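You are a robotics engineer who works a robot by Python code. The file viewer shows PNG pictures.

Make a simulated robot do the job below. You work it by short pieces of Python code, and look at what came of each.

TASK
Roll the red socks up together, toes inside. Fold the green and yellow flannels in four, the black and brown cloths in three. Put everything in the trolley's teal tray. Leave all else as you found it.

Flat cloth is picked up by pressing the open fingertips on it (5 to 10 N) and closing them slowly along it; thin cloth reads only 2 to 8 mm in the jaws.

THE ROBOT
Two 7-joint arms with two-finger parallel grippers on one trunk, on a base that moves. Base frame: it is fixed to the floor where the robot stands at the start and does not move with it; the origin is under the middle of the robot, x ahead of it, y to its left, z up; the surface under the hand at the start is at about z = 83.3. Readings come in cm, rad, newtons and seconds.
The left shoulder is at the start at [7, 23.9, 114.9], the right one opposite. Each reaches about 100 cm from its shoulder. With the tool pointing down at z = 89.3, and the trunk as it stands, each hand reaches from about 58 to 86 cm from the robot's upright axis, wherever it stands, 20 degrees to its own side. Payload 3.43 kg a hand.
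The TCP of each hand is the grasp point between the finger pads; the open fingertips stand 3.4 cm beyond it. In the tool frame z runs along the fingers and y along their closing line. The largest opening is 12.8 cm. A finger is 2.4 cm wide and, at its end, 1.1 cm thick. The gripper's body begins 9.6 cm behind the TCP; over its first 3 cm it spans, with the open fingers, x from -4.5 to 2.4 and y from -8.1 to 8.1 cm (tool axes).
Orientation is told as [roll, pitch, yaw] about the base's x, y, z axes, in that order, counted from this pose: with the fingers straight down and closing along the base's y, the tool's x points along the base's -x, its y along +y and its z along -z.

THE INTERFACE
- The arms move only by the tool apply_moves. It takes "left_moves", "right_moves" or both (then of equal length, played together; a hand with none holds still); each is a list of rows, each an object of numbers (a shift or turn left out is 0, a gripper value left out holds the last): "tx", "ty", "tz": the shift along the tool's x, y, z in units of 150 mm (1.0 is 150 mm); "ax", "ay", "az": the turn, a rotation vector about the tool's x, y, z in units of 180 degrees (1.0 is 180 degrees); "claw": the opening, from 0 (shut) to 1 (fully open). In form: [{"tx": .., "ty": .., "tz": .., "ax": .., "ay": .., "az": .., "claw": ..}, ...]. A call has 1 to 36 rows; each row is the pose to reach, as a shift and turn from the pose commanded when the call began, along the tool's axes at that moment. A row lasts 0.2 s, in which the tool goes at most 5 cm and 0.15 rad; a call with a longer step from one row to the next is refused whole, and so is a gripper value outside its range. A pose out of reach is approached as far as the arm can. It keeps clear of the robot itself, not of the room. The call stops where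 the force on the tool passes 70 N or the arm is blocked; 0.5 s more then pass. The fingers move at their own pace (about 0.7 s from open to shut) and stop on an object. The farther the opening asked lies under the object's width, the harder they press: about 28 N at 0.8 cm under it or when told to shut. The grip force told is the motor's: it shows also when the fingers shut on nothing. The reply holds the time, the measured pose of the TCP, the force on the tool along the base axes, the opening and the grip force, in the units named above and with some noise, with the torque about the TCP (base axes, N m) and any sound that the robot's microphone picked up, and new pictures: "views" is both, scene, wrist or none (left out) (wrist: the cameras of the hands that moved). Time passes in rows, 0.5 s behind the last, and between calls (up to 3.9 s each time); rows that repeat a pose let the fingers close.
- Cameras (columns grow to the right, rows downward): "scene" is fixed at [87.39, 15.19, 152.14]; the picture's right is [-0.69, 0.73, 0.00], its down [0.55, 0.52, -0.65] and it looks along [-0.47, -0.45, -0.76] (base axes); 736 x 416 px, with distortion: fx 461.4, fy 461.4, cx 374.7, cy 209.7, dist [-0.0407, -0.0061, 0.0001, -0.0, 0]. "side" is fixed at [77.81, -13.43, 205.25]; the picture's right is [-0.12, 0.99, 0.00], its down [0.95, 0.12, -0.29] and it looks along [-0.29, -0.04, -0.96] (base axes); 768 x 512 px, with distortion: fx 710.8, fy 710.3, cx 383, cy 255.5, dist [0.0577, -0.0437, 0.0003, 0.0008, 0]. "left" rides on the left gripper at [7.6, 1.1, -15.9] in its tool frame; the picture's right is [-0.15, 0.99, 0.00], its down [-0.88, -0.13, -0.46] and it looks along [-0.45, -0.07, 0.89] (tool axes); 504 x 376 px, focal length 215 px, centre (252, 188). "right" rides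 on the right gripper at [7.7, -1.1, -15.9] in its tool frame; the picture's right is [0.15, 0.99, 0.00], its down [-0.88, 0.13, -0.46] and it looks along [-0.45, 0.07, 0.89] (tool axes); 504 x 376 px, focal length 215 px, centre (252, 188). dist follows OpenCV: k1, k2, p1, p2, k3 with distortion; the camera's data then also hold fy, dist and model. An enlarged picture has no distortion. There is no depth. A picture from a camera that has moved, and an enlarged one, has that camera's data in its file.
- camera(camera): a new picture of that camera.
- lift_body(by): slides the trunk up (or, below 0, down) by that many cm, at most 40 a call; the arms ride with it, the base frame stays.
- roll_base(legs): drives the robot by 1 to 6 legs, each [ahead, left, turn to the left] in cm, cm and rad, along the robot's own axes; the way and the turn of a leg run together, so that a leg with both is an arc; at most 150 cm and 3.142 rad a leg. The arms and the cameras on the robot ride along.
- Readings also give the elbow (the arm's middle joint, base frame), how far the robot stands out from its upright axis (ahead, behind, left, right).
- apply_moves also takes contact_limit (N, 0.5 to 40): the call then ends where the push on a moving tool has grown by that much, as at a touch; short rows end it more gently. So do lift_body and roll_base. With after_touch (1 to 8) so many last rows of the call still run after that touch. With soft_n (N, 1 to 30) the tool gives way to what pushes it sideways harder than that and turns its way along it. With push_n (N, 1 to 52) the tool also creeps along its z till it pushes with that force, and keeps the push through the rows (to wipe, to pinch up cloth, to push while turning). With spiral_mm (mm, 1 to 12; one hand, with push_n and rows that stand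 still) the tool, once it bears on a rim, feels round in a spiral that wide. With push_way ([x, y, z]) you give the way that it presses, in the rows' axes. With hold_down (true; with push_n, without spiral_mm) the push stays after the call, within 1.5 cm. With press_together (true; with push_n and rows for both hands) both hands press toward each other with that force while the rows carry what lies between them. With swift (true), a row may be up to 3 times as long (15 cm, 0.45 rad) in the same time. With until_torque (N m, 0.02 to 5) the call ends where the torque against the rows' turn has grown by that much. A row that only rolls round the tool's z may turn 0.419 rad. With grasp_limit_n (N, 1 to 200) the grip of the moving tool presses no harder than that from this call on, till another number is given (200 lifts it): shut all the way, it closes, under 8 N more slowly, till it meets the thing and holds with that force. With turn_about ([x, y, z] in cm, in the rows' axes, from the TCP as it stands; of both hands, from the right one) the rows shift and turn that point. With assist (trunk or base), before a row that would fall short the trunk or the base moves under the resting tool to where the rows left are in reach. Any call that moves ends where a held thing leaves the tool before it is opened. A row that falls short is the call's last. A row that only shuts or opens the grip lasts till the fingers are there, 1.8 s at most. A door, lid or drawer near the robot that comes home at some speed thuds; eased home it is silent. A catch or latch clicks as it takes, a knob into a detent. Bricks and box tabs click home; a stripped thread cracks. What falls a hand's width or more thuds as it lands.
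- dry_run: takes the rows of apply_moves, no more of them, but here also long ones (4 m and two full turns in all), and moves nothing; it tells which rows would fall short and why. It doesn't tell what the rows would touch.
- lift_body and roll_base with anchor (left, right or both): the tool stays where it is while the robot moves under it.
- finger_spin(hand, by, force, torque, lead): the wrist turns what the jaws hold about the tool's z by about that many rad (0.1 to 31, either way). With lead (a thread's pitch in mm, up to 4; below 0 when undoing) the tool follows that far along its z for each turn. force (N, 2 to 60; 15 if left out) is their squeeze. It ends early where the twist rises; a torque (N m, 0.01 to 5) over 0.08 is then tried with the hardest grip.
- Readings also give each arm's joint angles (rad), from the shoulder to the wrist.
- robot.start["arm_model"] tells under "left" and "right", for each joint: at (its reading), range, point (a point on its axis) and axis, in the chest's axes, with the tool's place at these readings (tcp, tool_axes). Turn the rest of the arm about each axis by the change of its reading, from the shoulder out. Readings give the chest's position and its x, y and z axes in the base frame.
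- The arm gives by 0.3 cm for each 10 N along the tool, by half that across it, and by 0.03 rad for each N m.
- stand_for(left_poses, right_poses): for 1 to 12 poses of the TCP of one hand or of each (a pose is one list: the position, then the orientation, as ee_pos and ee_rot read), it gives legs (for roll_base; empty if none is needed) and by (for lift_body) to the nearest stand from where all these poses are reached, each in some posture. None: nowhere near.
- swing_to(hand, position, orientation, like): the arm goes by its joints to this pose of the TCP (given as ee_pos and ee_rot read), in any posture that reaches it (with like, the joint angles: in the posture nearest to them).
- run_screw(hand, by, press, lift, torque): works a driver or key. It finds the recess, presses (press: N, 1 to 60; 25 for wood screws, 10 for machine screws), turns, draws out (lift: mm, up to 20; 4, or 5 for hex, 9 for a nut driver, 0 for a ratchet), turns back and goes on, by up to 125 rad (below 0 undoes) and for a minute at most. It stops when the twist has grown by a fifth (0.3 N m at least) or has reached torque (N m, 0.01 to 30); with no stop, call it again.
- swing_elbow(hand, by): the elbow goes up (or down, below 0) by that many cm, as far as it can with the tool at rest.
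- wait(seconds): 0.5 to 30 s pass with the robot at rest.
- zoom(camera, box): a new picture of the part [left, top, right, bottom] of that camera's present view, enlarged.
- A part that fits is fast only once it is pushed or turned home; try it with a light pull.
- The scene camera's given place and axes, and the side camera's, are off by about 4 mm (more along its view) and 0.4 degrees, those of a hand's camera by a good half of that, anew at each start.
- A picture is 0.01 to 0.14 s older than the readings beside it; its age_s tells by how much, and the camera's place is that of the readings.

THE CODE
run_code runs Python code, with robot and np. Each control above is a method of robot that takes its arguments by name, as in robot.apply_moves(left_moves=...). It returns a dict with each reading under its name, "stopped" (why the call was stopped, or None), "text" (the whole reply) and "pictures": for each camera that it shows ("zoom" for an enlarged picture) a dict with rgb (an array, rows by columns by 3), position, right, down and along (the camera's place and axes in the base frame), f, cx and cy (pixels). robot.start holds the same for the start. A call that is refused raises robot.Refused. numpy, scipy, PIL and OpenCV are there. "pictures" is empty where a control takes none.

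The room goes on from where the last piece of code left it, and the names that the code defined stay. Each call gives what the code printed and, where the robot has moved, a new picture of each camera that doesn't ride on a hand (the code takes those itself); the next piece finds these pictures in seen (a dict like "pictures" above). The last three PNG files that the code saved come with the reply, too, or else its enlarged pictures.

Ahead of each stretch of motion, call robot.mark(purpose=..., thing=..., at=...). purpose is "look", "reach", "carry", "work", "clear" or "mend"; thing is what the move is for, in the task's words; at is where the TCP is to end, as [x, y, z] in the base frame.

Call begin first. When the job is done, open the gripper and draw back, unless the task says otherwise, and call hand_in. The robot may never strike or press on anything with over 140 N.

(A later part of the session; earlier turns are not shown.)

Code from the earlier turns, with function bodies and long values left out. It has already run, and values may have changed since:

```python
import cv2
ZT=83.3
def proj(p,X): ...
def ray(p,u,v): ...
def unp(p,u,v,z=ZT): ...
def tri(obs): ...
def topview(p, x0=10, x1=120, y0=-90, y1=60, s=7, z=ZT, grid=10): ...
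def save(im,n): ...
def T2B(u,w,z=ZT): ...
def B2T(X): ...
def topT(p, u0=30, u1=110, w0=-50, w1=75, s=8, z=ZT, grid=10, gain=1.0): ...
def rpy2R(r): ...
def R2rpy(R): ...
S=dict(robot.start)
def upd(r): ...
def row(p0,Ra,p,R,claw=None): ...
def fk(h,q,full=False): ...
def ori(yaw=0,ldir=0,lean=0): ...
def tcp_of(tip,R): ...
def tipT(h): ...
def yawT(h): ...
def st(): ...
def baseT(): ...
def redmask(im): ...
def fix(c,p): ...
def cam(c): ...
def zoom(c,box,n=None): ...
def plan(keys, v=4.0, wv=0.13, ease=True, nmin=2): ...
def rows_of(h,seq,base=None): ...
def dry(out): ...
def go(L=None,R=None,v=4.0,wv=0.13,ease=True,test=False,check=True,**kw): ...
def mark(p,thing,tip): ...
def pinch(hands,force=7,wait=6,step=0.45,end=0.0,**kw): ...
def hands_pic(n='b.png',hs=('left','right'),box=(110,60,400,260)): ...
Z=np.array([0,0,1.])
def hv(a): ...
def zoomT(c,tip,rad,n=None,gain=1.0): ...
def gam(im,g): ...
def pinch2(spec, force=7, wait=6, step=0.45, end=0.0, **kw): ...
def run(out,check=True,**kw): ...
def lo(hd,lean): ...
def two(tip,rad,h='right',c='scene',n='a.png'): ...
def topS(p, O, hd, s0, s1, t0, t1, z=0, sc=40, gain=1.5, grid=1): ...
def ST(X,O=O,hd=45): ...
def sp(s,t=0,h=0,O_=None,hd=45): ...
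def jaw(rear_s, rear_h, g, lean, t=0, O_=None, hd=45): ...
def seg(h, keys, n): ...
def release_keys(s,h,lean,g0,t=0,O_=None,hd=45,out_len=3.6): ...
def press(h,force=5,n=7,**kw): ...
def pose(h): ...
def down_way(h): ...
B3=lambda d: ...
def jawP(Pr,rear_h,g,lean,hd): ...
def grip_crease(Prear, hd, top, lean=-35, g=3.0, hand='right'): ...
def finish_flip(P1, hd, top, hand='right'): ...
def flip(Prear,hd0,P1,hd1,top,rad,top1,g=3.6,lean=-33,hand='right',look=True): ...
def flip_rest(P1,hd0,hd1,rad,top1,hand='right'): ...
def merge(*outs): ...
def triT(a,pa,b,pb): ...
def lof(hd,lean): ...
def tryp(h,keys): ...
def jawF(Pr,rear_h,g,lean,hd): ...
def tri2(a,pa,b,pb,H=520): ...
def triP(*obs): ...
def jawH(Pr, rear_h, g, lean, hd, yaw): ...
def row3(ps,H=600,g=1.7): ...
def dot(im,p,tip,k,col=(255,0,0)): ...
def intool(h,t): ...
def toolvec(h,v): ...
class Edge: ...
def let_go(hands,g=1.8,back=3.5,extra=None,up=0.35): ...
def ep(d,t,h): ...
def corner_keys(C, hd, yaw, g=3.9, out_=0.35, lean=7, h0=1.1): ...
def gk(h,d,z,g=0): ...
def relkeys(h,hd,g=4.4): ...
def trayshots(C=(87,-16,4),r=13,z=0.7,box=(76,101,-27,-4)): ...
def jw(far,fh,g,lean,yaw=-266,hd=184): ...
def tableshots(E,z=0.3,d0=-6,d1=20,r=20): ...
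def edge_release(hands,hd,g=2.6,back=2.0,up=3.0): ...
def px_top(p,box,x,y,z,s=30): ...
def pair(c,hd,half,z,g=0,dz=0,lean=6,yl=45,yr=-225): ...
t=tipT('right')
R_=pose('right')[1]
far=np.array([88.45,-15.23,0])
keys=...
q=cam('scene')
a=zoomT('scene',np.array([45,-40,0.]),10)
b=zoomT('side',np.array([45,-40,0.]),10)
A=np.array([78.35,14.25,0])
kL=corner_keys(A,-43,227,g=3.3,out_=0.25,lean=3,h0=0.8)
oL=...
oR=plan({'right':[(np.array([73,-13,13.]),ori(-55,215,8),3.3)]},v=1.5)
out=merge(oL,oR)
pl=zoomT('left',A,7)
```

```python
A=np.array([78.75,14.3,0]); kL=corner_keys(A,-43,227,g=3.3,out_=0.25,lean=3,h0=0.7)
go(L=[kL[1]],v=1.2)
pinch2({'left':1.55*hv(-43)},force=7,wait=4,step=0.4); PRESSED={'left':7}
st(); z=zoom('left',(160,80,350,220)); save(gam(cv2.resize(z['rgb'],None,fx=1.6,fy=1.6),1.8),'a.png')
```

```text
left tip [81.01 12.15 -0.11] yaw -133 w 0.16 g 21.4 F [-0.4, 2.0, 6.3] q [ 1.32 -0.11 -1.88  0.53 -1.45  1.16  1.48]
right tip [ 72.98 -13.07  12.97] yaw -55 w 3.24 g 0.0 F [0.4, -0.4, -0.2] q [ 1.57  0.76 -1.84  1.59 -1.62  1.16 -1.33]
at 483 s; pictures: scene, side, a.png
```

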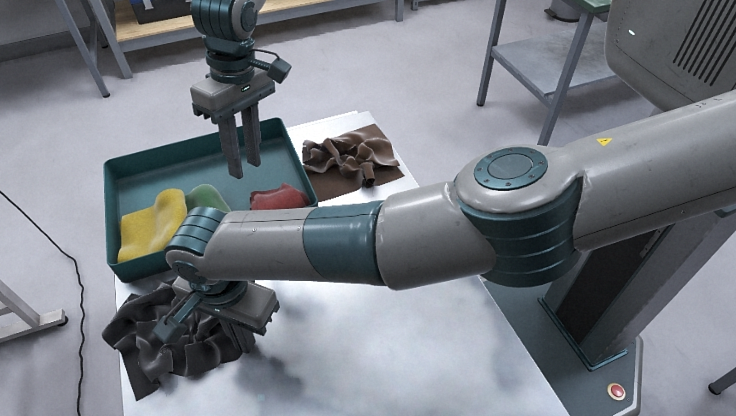

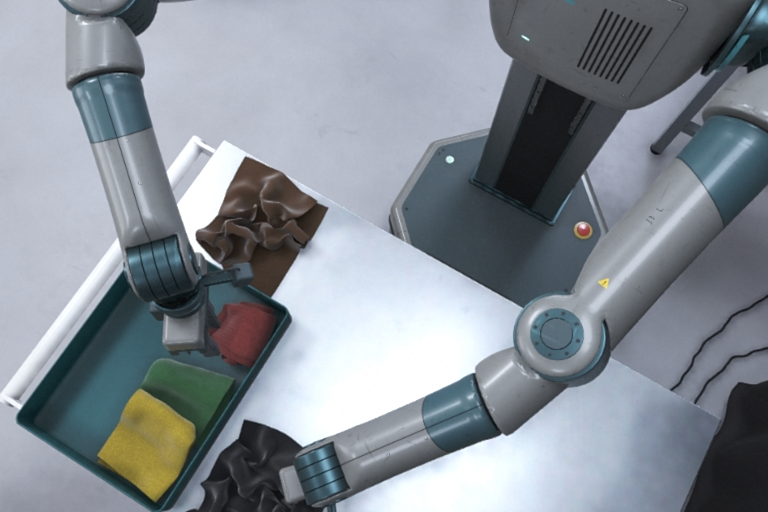

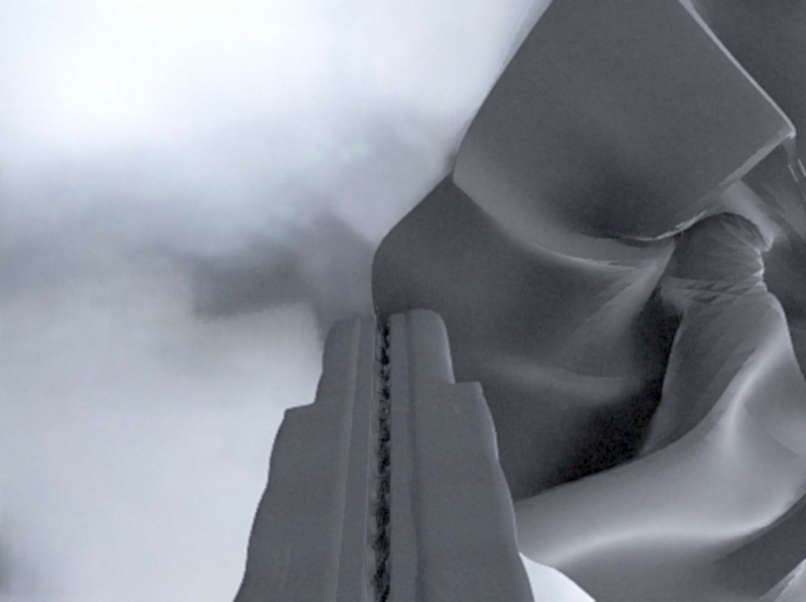

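```python
KL=[(np.array([79.3,13.6,1.8]),ori(227,137,3),0),(np.array([69,20.5,2.2]),ori(226,137,4),0),(np.array([60,26.5,1.8]),ori(225,137,5),0)]
mark('carry','black cloth',KL[-1][0])
go(L=KL,v=[1.5,2.6,2.6]); PRESSED={}; st(); print(S['trunk travel left (down, up)'])
p=zoomT('side',np.array([74,10,0.]),22); q=zoomT('scene',np.array([76,10,0.]),22); r=cam('right'); save(np.hstack([topT(x,54,100,-10,34,s=14,z=ZT+0.2,grid=5,gain=1.8) for x in(p,q,r)]),'a.png')
```

```text
left tip [59.86 26.72  1.78] yaw -135 w 0.16 g 21.3 F [-0.1, -0.3, 0.1] q [ 1.5   0.52 -2.08  1.86 -1.87  1.    2.23]
right tip [ 73.01 -13.03  12.97] yaw -55 w 3.24 g 0.0 F [0.3, -0.1, 0.0] q [ 1.58  0.76 -1.86  1.59 -1.61  1.15 -1.33]
[-81.3, 12.7]
at 486 s; pictures: scene, side, a.png
```

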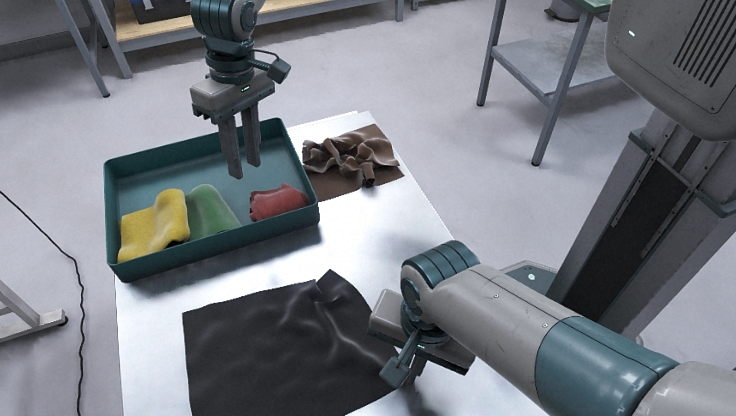

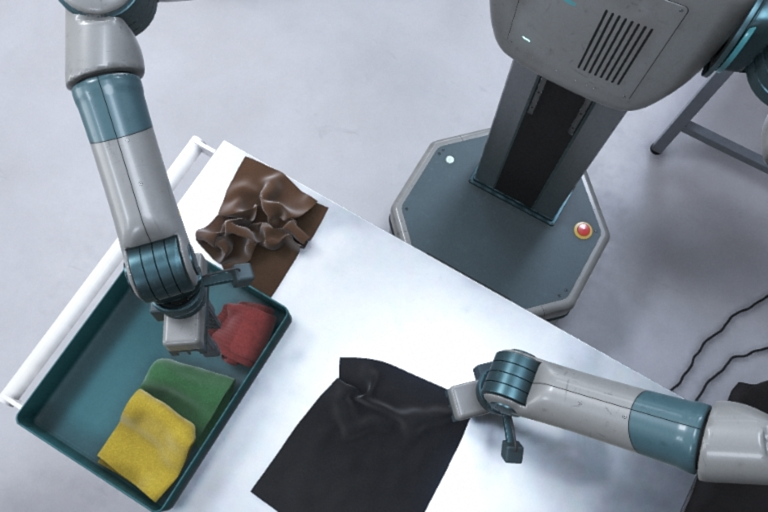

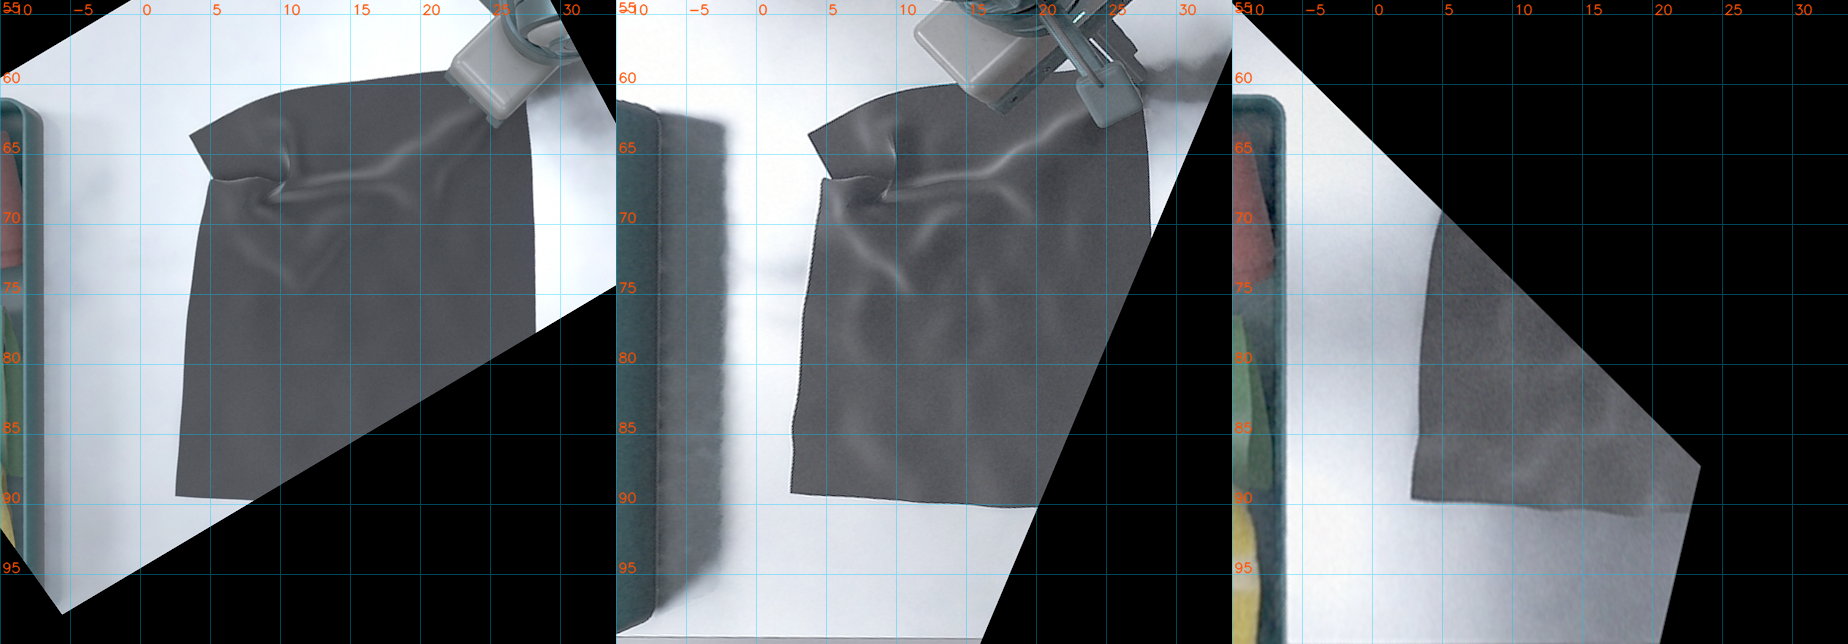

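```python
D=np.array([63.65,3.7,0]); kR=corner_keys(D,75,-15,g=3.3,out_=0.25,lean=3,h0=0.7)
mark('reach','black cloth',kR[1][0])
go(R=[(np.array([67,-1.5,9.]),ori(-28,245,5),3.3),(kR[0][0]-1.8*Z,kR[0][1],3.3)],v=[3,2.2]); st()
pl=zoomT('right',D,7); save(np.hstack([gam(cv2.resize(pl['rgb'],None,fx=600/376,fy=600/376),1.6),topT(pl,57,72,-4,12,s=40,z=ZT+0.1,grid=1,gain=1.6)]),'a.png')
```

```text
left tip [59.85 26.78  1.81] yaw -135 w 0.16 g 21.1 F [-0.2, -0.1, 0.6] q [ 1.5   0.52 -2.08  1.86 -1.87  1.    2.23]
right tip [63.96  5.17  2.2 ] yaw -15 w 3.24 g 0.1 F [0.2, 0.0, 0.1] q [ 1.44  0.43 -1.94  1.66 -1.75  1.11 -1.59]
at 489 s; pictures: scene, side, a.png
```

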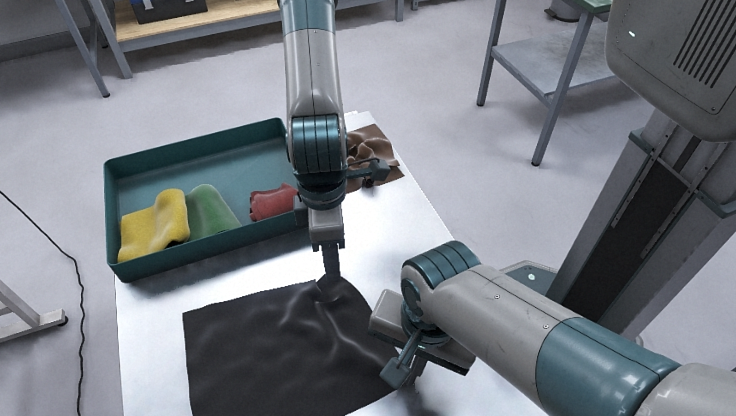

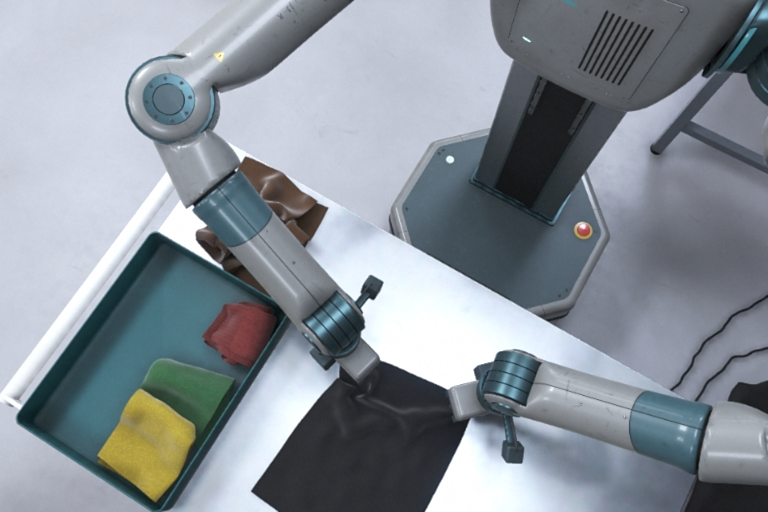

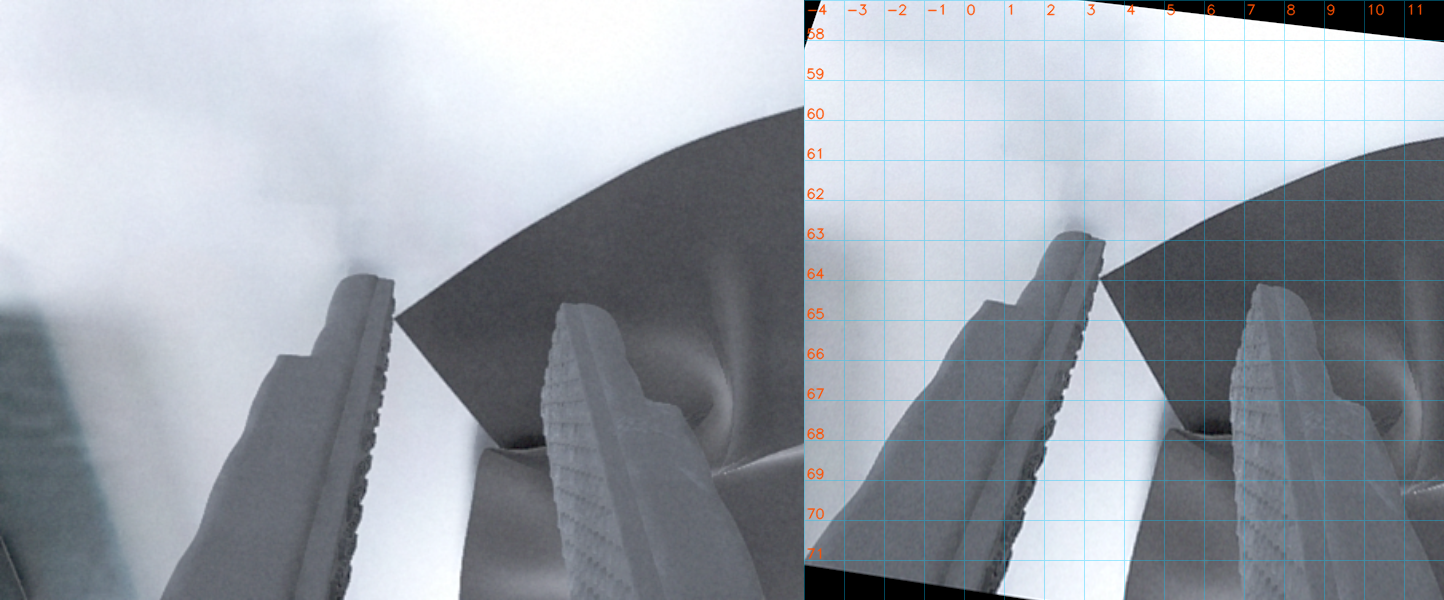

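```python
D=np.array([63.85,3.45,0]); kR=corner_keys(D,75,-15,g=3.3,out_=0.25,lean=3,h0=0.7)
go(R=[kR[1]],v=1.2)
pinch2({'right':1.55*hv(75)},force=7,wait=4,step=0.4); PRESSED={'right':7}
st(); z=zoom('right',(160,80,350,220)); save(gam(cv2.resize(z['rgb'],None,fx=1.6,fy=1.6),1.8),'a.png')
d_=tipT('left')-tipT('right'); print(np.linalg.norm(d_[:2]),np.degrees(np.arctan2(d_[1],d_[0]))-90)
```

```text
left tip [59.83 26.78  1.83] yaw -135 w 0.16 g 21.7 F [-0.2, -0.4, 0.3] q [ 1.5   0.52 -2.08  1.86 -1.87  1.    2.23]
right tip [64.76  6.15 -0.08] yaw -15 w 0.19 g 28.4 F [-1.2, -1.0, 7.1] q [ 1.4   0.39 -1.94  1.59 -1.76  1.09 -1.61]
21.203904391676232 13.4479710968089
at 493 s; pictures: scene, side, a.png
```

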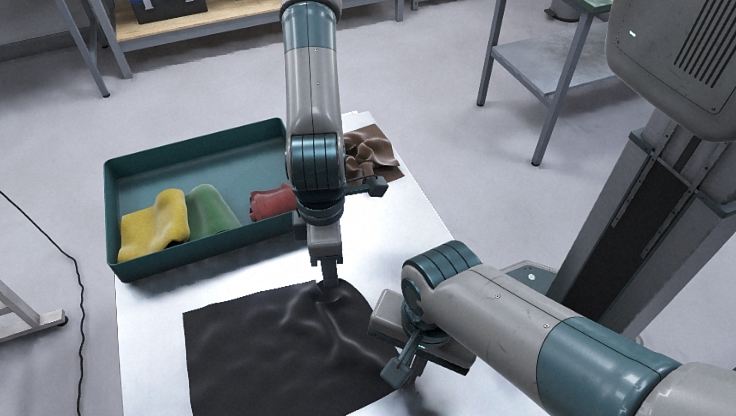

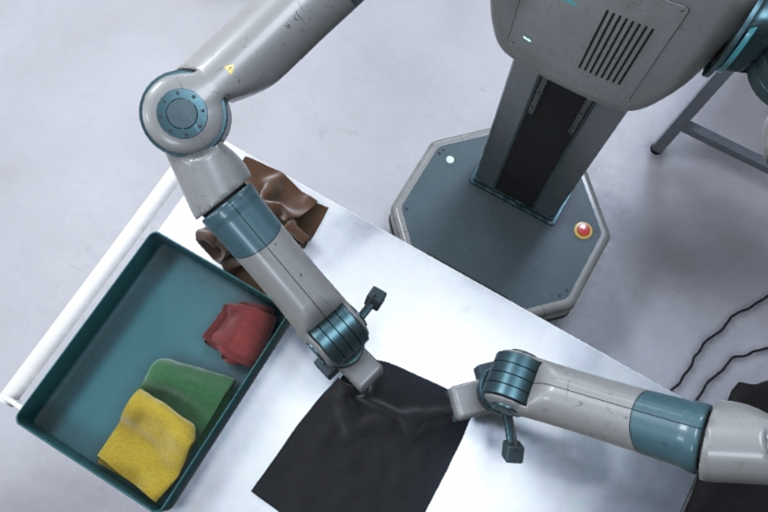

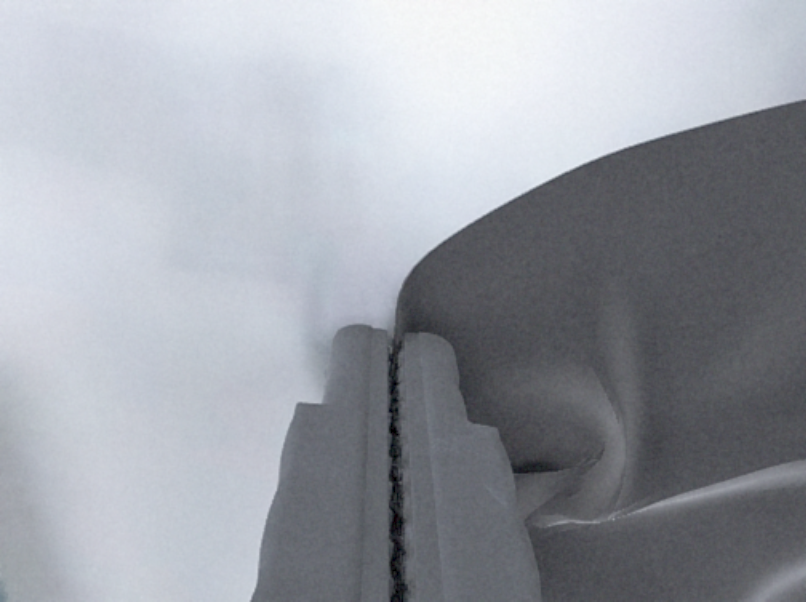

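```python
def pairC(c,hd,half,z,g=0,lL=0,lR=0,dzl=0):
    c=np.array([c[0],c[1],0.]); e=hv(hd+90)
    return (c+half*e+(z+dzl)*Z,ori(hd+225,180,lL),g),(c-half*e+z*Z,ori(hd-45,180,lR),g)
c0=(tipT('left')+tipT('right'))/2; print(c0)
spec=[((63.2,16.6),12,10.6,6,2,2),((67,17,),2,10.7,19,5,5),((71,17),-25,10.8,31,10,9),((76,16),-60,10.85,37.5,17,14),((79.2,15),-90,10.85,38,22,18)]
ks=[pairC(c,hd,hf,z,0,lL,lR) for c,hd,hf,z,lL,lR in spec]
out=plan({'left':[k[0] for k in ks],'right':[k[1] for k in ks]},v=[2.2,3,3,3,2.4],wv=0.11); print(len(out['left']),dry(out))
mark('carry','black cloth',ks[-1][1][0])
run(out); PRESSED={}; st()
a=zoomT('scene',np.array([79,15,22.]),26); b=zoomT('side',np.array([77,12,25.]),20); save(row3([a,b],600,1.9),'a.png'); save(row3([cam('left'),cam('right')],500,1.6),'b.png')
```

```text
[62.3  16.47  0.88]
25 every row is in reach
left tip [90.24 15.01 37.94] yaw 137 w 0.16 g 21.7 F [-0.2, 0.4, -0.5] q [ 1.93  0.01 -2.    0.84 -1.3   1.23  0.  ]
right tip [68.39 14.99 37.96] yaw -136 w 0.19 g 27.4 F [0.1, -1.0, 0.0] q [ 1.96  0.26 -1.71  1.71 -1.52  1.44  0.66]
at 501 s; pictures: scene, side, a.png, b.png
```

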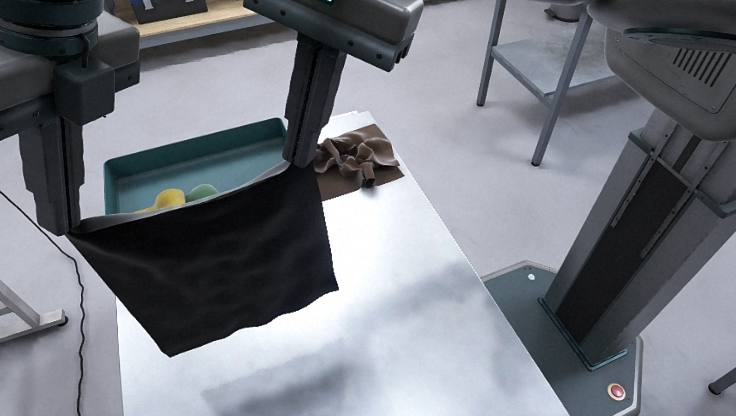

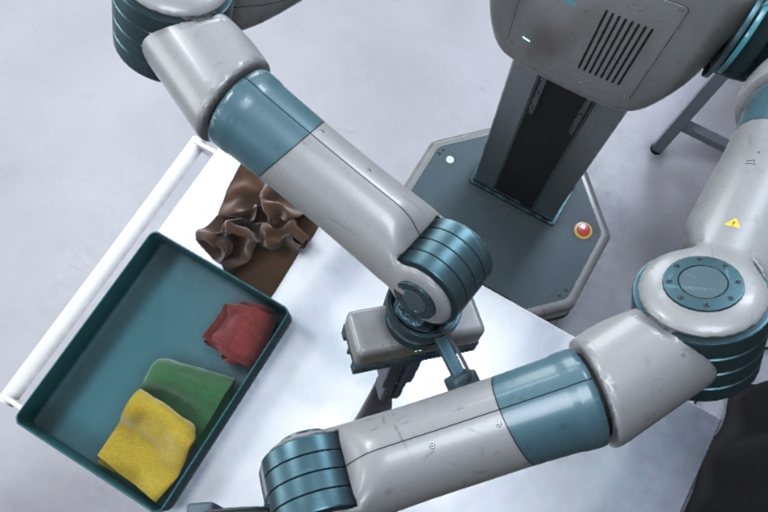

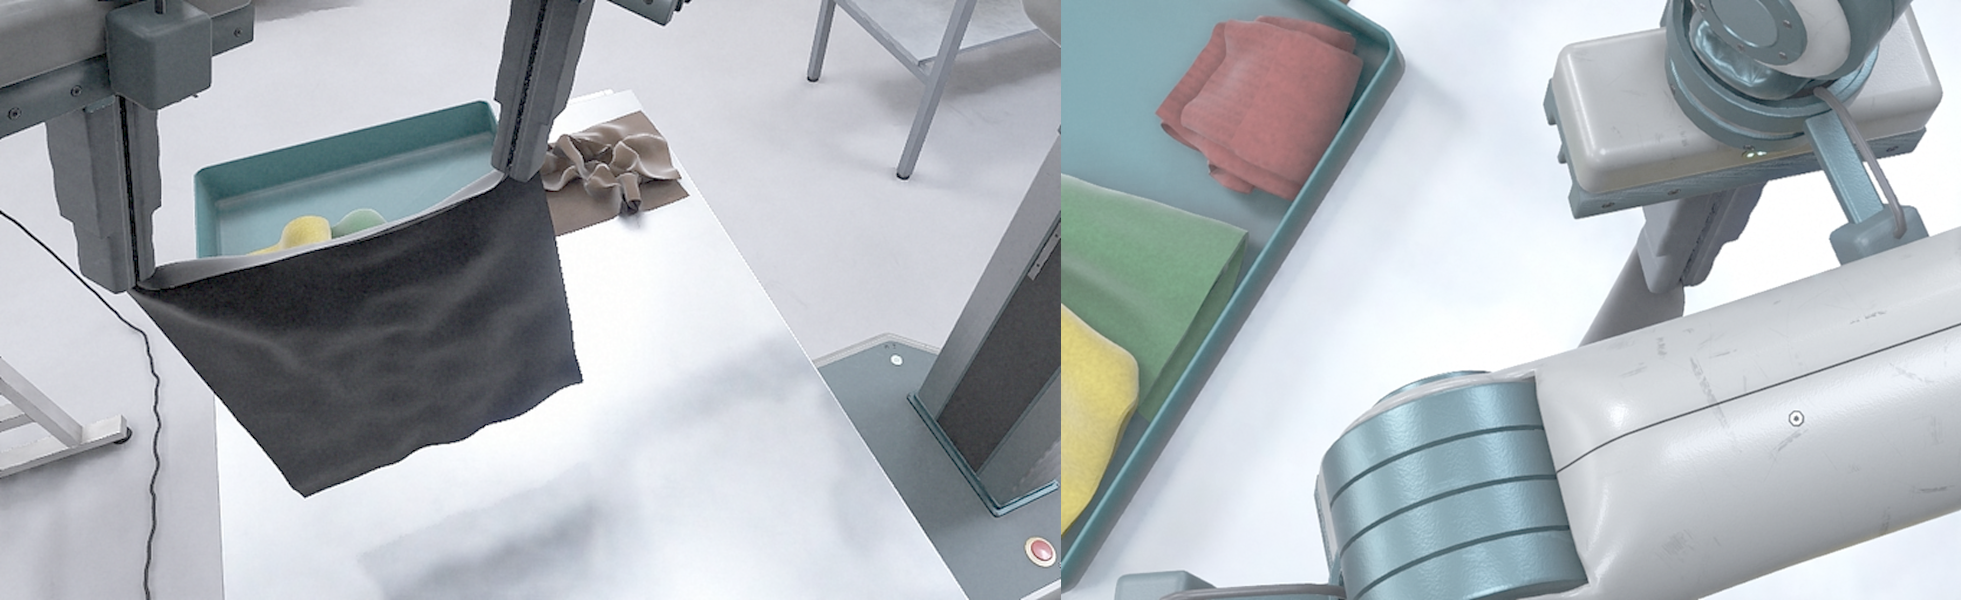

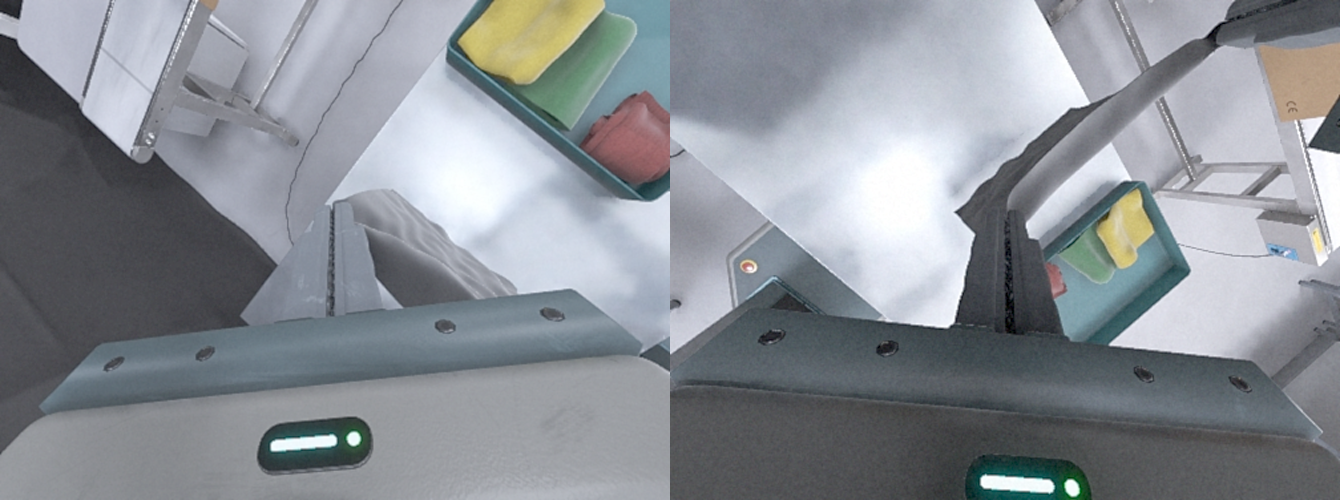

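```python
a=zoomT('scene',np.array([79,15,15.]),22); l=zoomT('left',np.array([88,15,10.]),12); r=zoomT('right',np.array([70,15,10.]),12)
save(gam(cv2.resize(a['rgb'],None,fx=1.6,fy=1.6,interpolation=cv2.INTER_CUBIC),1.7),'a.png'); save(row3([l,r],752,1.4),'b.png')
```

```text
at 501 s; pictures: a.png
```

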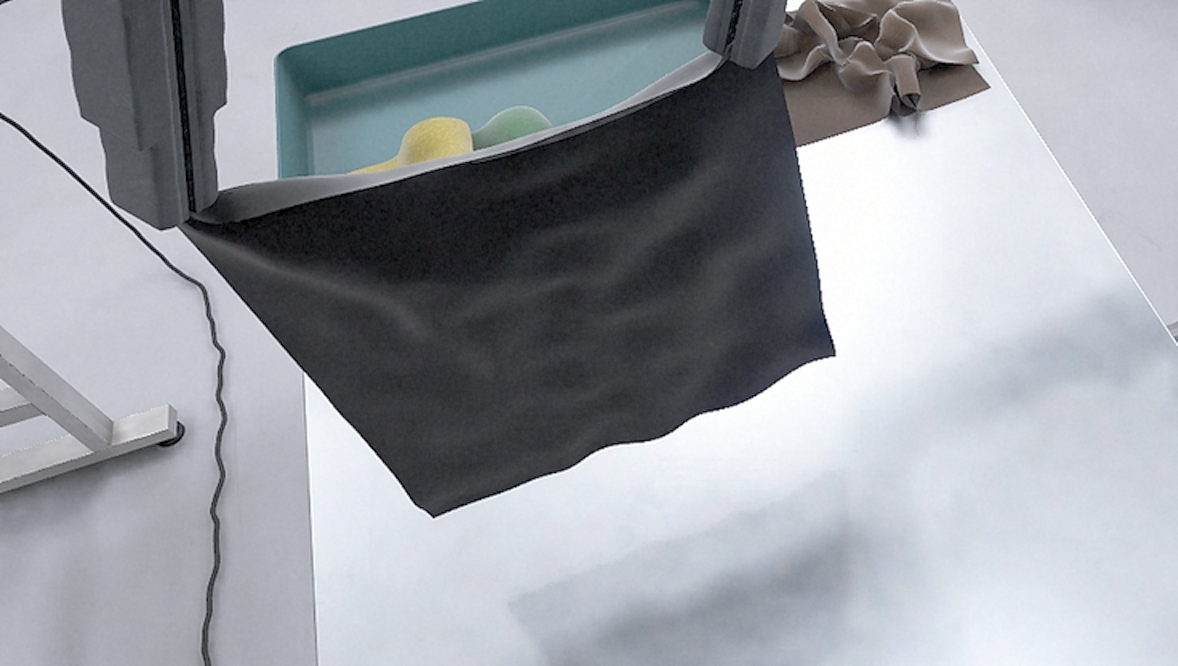

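```python
save(row3([l,r],564,1.4),'b.png')
```

```text
at 501 s; pictures: b.png
```

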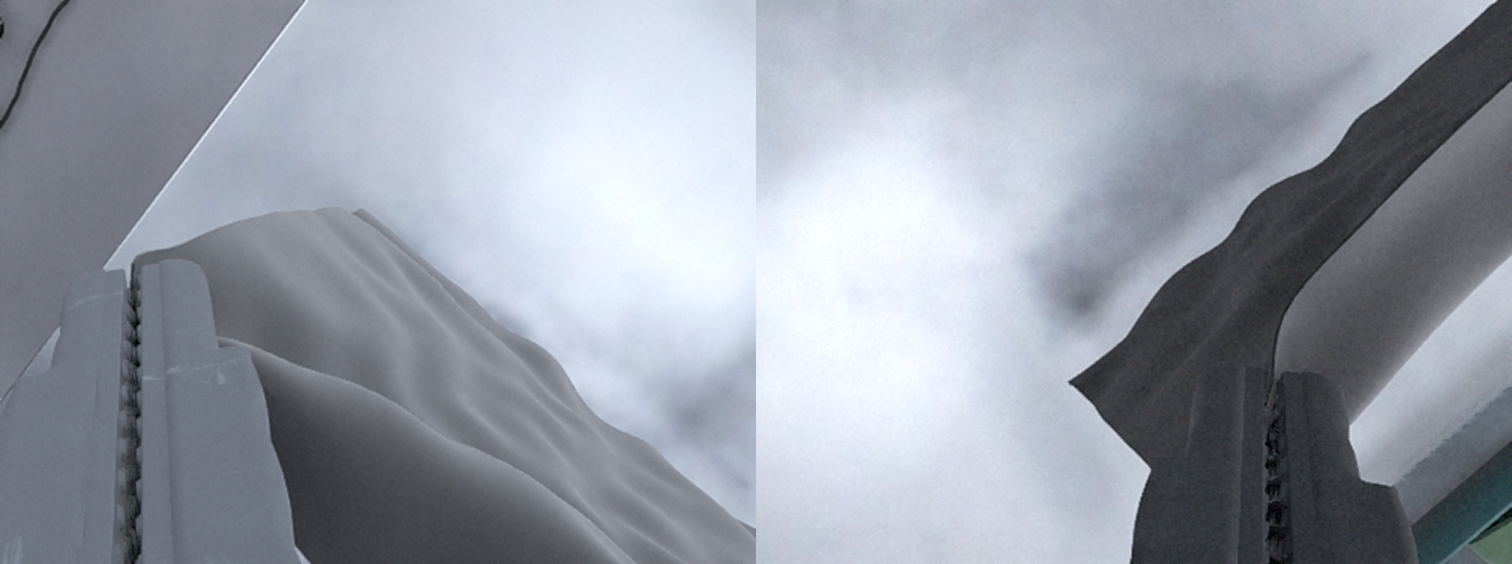

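```python
print('far',triP((a,434,516,1.6),(l,362,209,1.5)))
print('near',triP((a,835,355,1.6),(r,1070-756,382,1.5)))
mark('carry','black cloth',np.array([69.8,-33,38.]))
res=upd(robot.roll_base(legs=[[1.4,-48.0,0]])); print(res['stopped'],baseT()); st()
```

```text
far (array([90.61, 13.35,  6.64]), array([0.25, 0.25]))
near (array([65.  , 13.43,  8.73]), array([0.05, 0.05]))
None (np.float64(6.702528194341234), np.float64(-34.28105914064005), np.float64(0.5461906742985451))
left tip [ 91.93 -32.62  37.89] yaw 138 w 0.16 g 21.2 F [0.0, 0.0, -0.6] q [ 2.03 -0.07 -2.34  0.83 -0.94  1.08 -0.08]
right tip [ 70.09 -32.79  37.96] yaw -136 w 0.19 g 28.0 F [0.0, -0.7, 0.0] q [ 1.96  0.26 -1.71  1.71 -1.52  1.44  0.66]
at 505 s; pictures: scene, side
```

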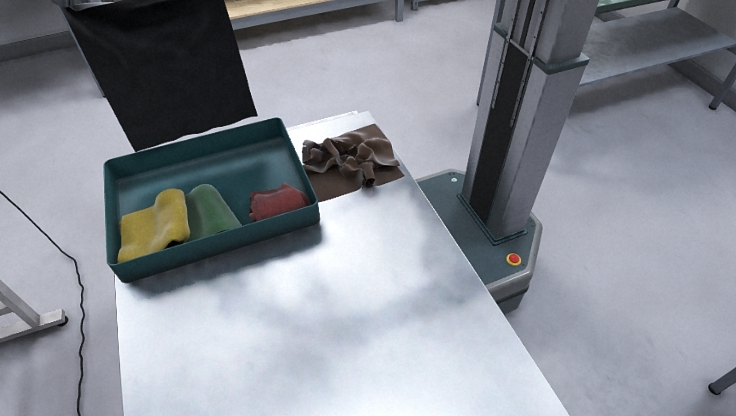

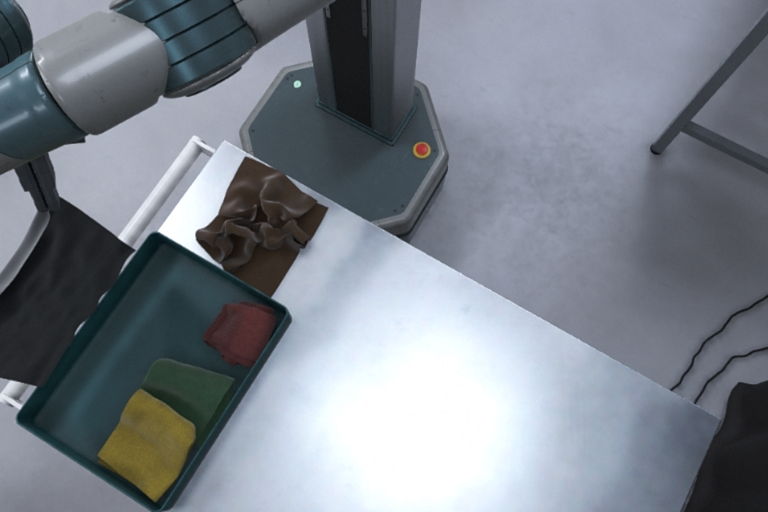

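```python
a=zoomT('scene',np.array([80,-30,8.]),20); b=zoomT('side',np.array([80,-30,8.]),19)
save(gam(cv2.resize(a['rgb'],None,fx=1.6,fy=1.6,interpolation=cv2.INTER_CUBIC),1.7),'a.png'); save(gam(cv2.resize(b['rgb'],None,fx=1.5,fy=1.5,interpolation=cv2.INTER_CUBIC),1.7),'b.png')
```

```text
at 508 s; pictures: a.png, b.png
```

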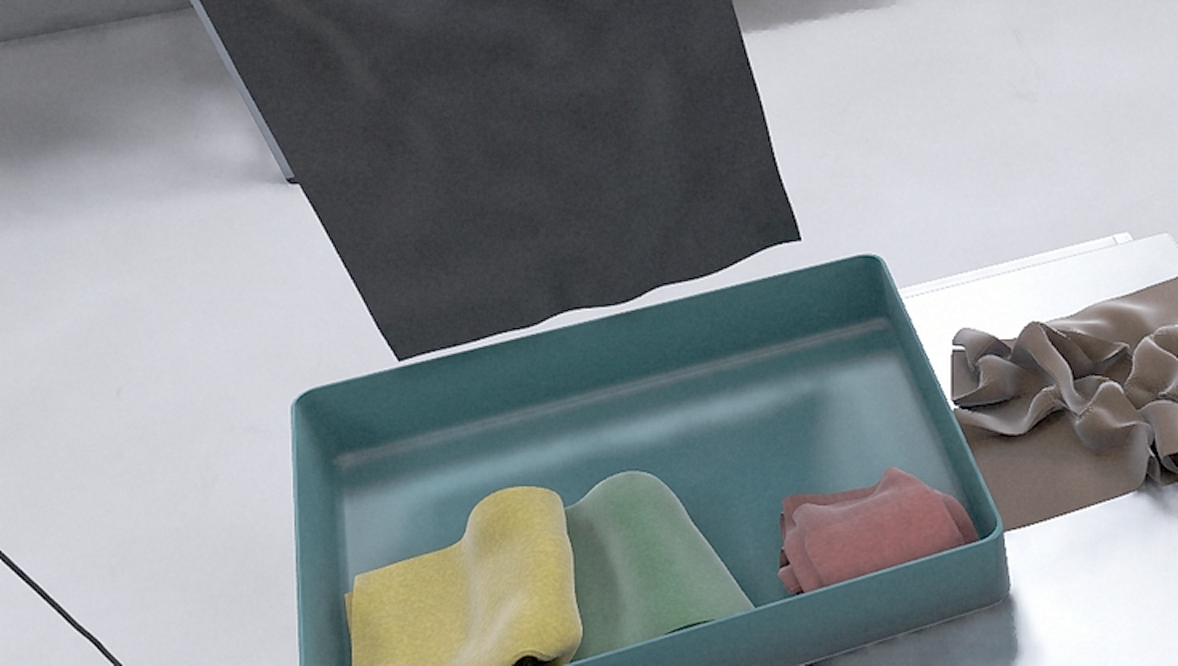

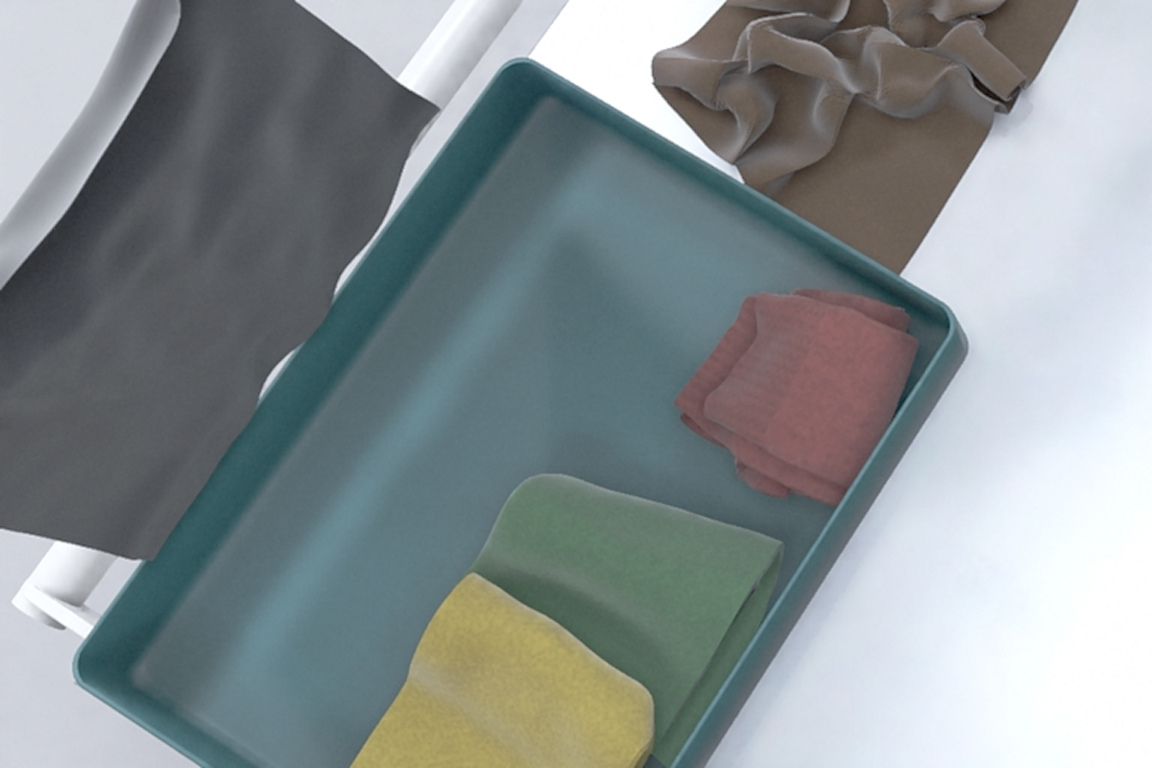

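```python
print('far',triP((a,400,360,1.6),(b,152,560,1.5)))
print('near',triP((a,801,239,1.6),(b,440,108,1.5)))
print('rim near',triP((a,868,255,1.6),(b,510,62,1.5)),'rim far',triP((a,305,392,1.6),(b,76,655,1.5)))
print('floor near', B2T(unp(b,548/1.5,100/1.5,ZT+0.35)),'floor far',B2T(unp(b,136/1.5,678/1.5,ZT+0.35)), B2T(unp(a,885/1.6,320/1.6,ZT+0.35)),B2T(unp(a,338/1.6,457/1.6,ZT+0.35)))
print('yellow edge',triP((a,356,576,1.6),(b,352,768,1.5)))
```

```text
far (array([ 91.89, -34.02,   6.92]), array([0.31, 0.31]))
near (array([ 66.32, -35.44,   7.57]), array([0.19, 0.19]))
rim near (array([ 62.26, -34.78,   5.52]), array([0.16, 0.16])) rim far (array([ 97.7 , -34.89,   5.66]), array([0.17, 0.17]))
floor near [ 62.54 -34.13  83.65] floor far [ 98.22 -34.    83.65] [ 61.93 -34.06  83.65] [ 97.77 -34.63  83.65]
yellow edge (array([ 96.07, -21.01,   2.85]), array([0.34, 0.34]))
at 508 s; pictures: none, as the robot has not moved
```

```python
def zk(w,H,uc=81.0,half=10.9,dz=0.9,dwl=0,lL=26,lR=19,g=0):
    return (np.array([uc+half,w+dwl,H+dz]),ori(135,180,lL),g),(np.array([uc-half,w,H]),ori(-135,180,lR),g)
def zgo(ks,v=1.6,test=False):
    out=plan({'left':[k[0] for k in ks],'right':[k[1] for k in ks]},v=v); 
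    if test: print(len(out['left']),dry(out)); return
    run(out)
def colshots(z=0.5,box=(62,100,-38,-16)):
    a=zoomT('scene',np.array([80,-27,4.]),19); b=zoomT('side',np.array([80,-27,2.]),20); l=cam('left'); r=cam('right')
    save(gam(cv2.resize(a['rgb'],None,fx=1.5,fy=1.5,interpolation=cv2.INTER_CUBIC),2.0),'a.png')
    save(np.hstack([topT(x,*box,s=22,z=ZT+z,grid=2,gain=2.0) for x in(b,l,r)]),'b.png'); return a,b,l,r
zgo([zk(-33,10.2),zk(-25.2,1.7,dz=0.2)],test=True)
ks=[zk(-30.7,35.5,lL=23),zk(-30.4,31.0,lL=24),zk(-27,28.5,lL=25),zk(-23,24.8),zk(-20.3,20.9)]
mark('work','black cloth',ks[-1][1][0])
zgo(ks,v=[1.5,1.4,1.4,1.5,1.5]); st()
a,b,l,r=colshots()
```

```text
27 every row is in reach
left tip [ 91.86 -20.2   21.81] yaw 138 w 0.16 g 21.4 F [-0.3, -0.3, 0.0] q [ 1.82  0.27 -2.2   1.2  -1.51  0.86  0.18]
right tip [ 70.08 -20.05  20.83] yaw -137 w 0.19 g 28.0 F [0.0, -1.4, 0.2] q [ 1.71 -0.04 -1.85  1.51 -1.76  1.3   0.83]
at 513 s; pictures: scene, side, a.png, b.png
```

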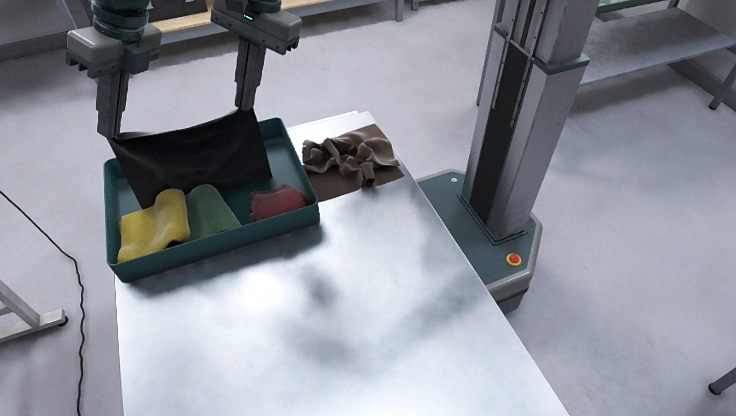

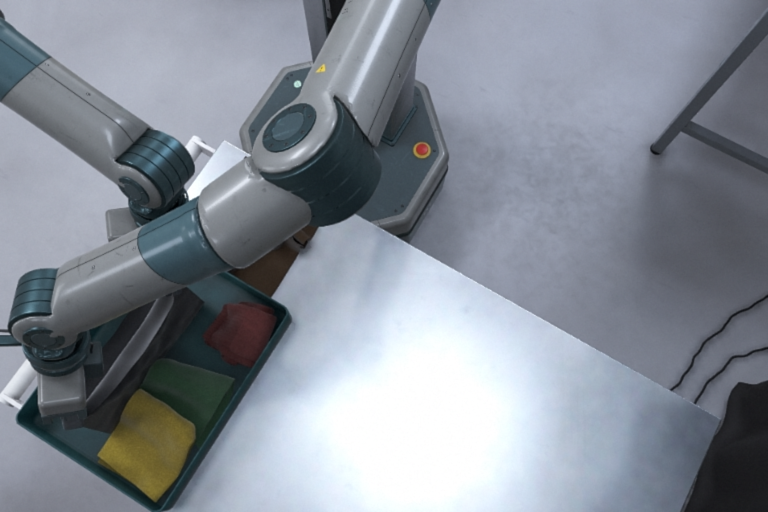

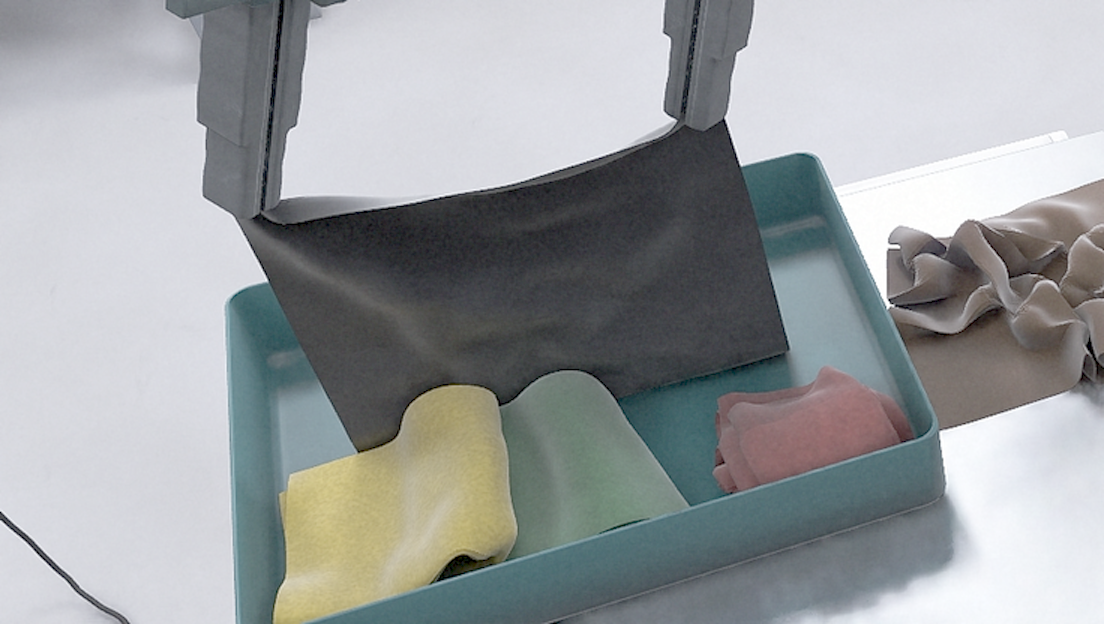

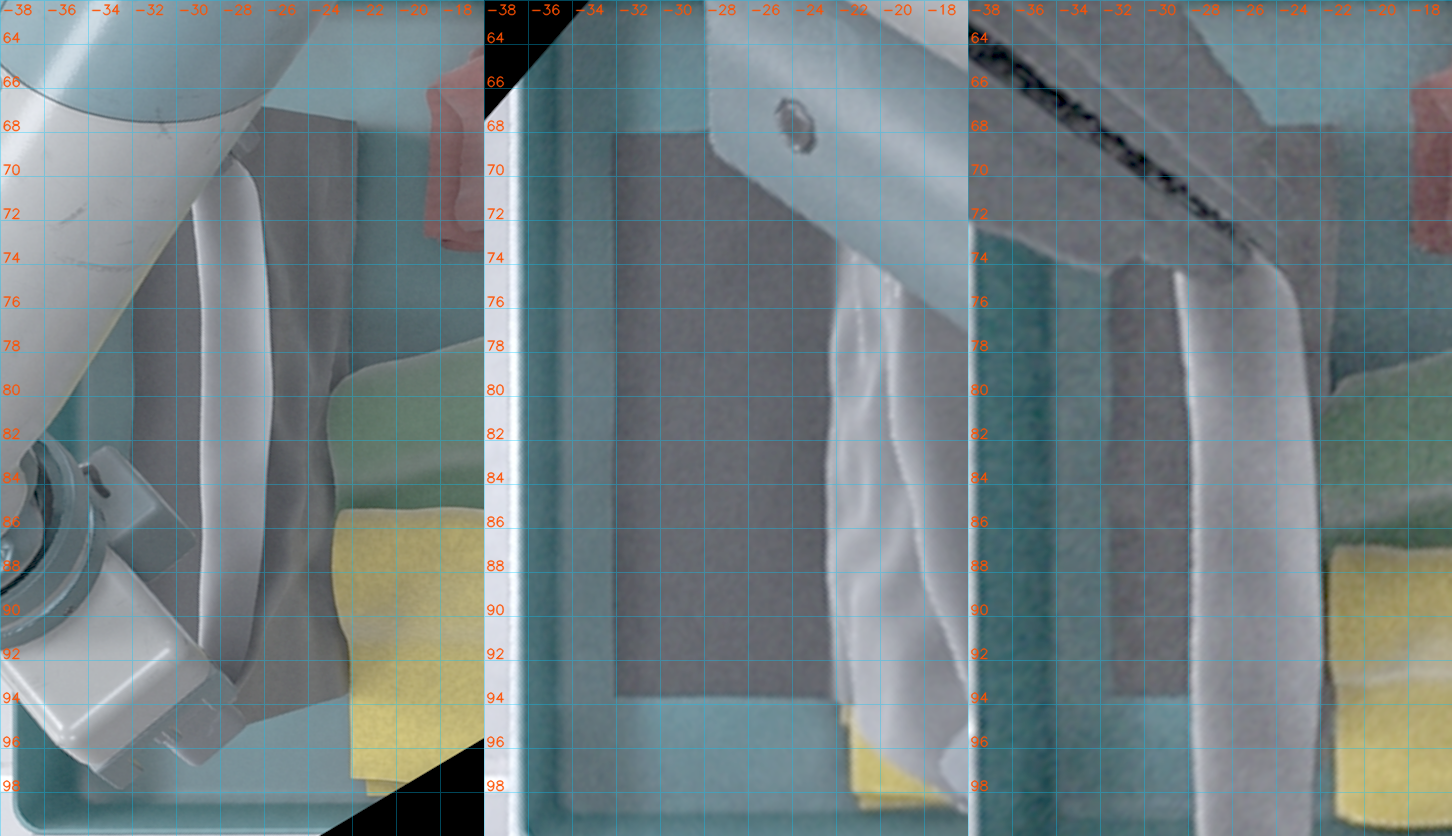

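```python
import inspect
st()
colshots()
```

```text
left tip [ 91.86 -20.2   21.81] yaw 138 w 0.16 g 21.4 F [-0.3, -0.3, 0.0] q [ 1.82  0.27 -2.2   1.2  -1.51  0.86  0.18]
right tip [ 70.08 -20.05  20.83] yaw -137 w 0.19 g 28.0 F [0.0, -1.4, 0.2] q [ 1.71 -0.04 -1.85  1.51 -1.76  1.3   0.83]
at 513 s; pictures: a.png, b.png
```

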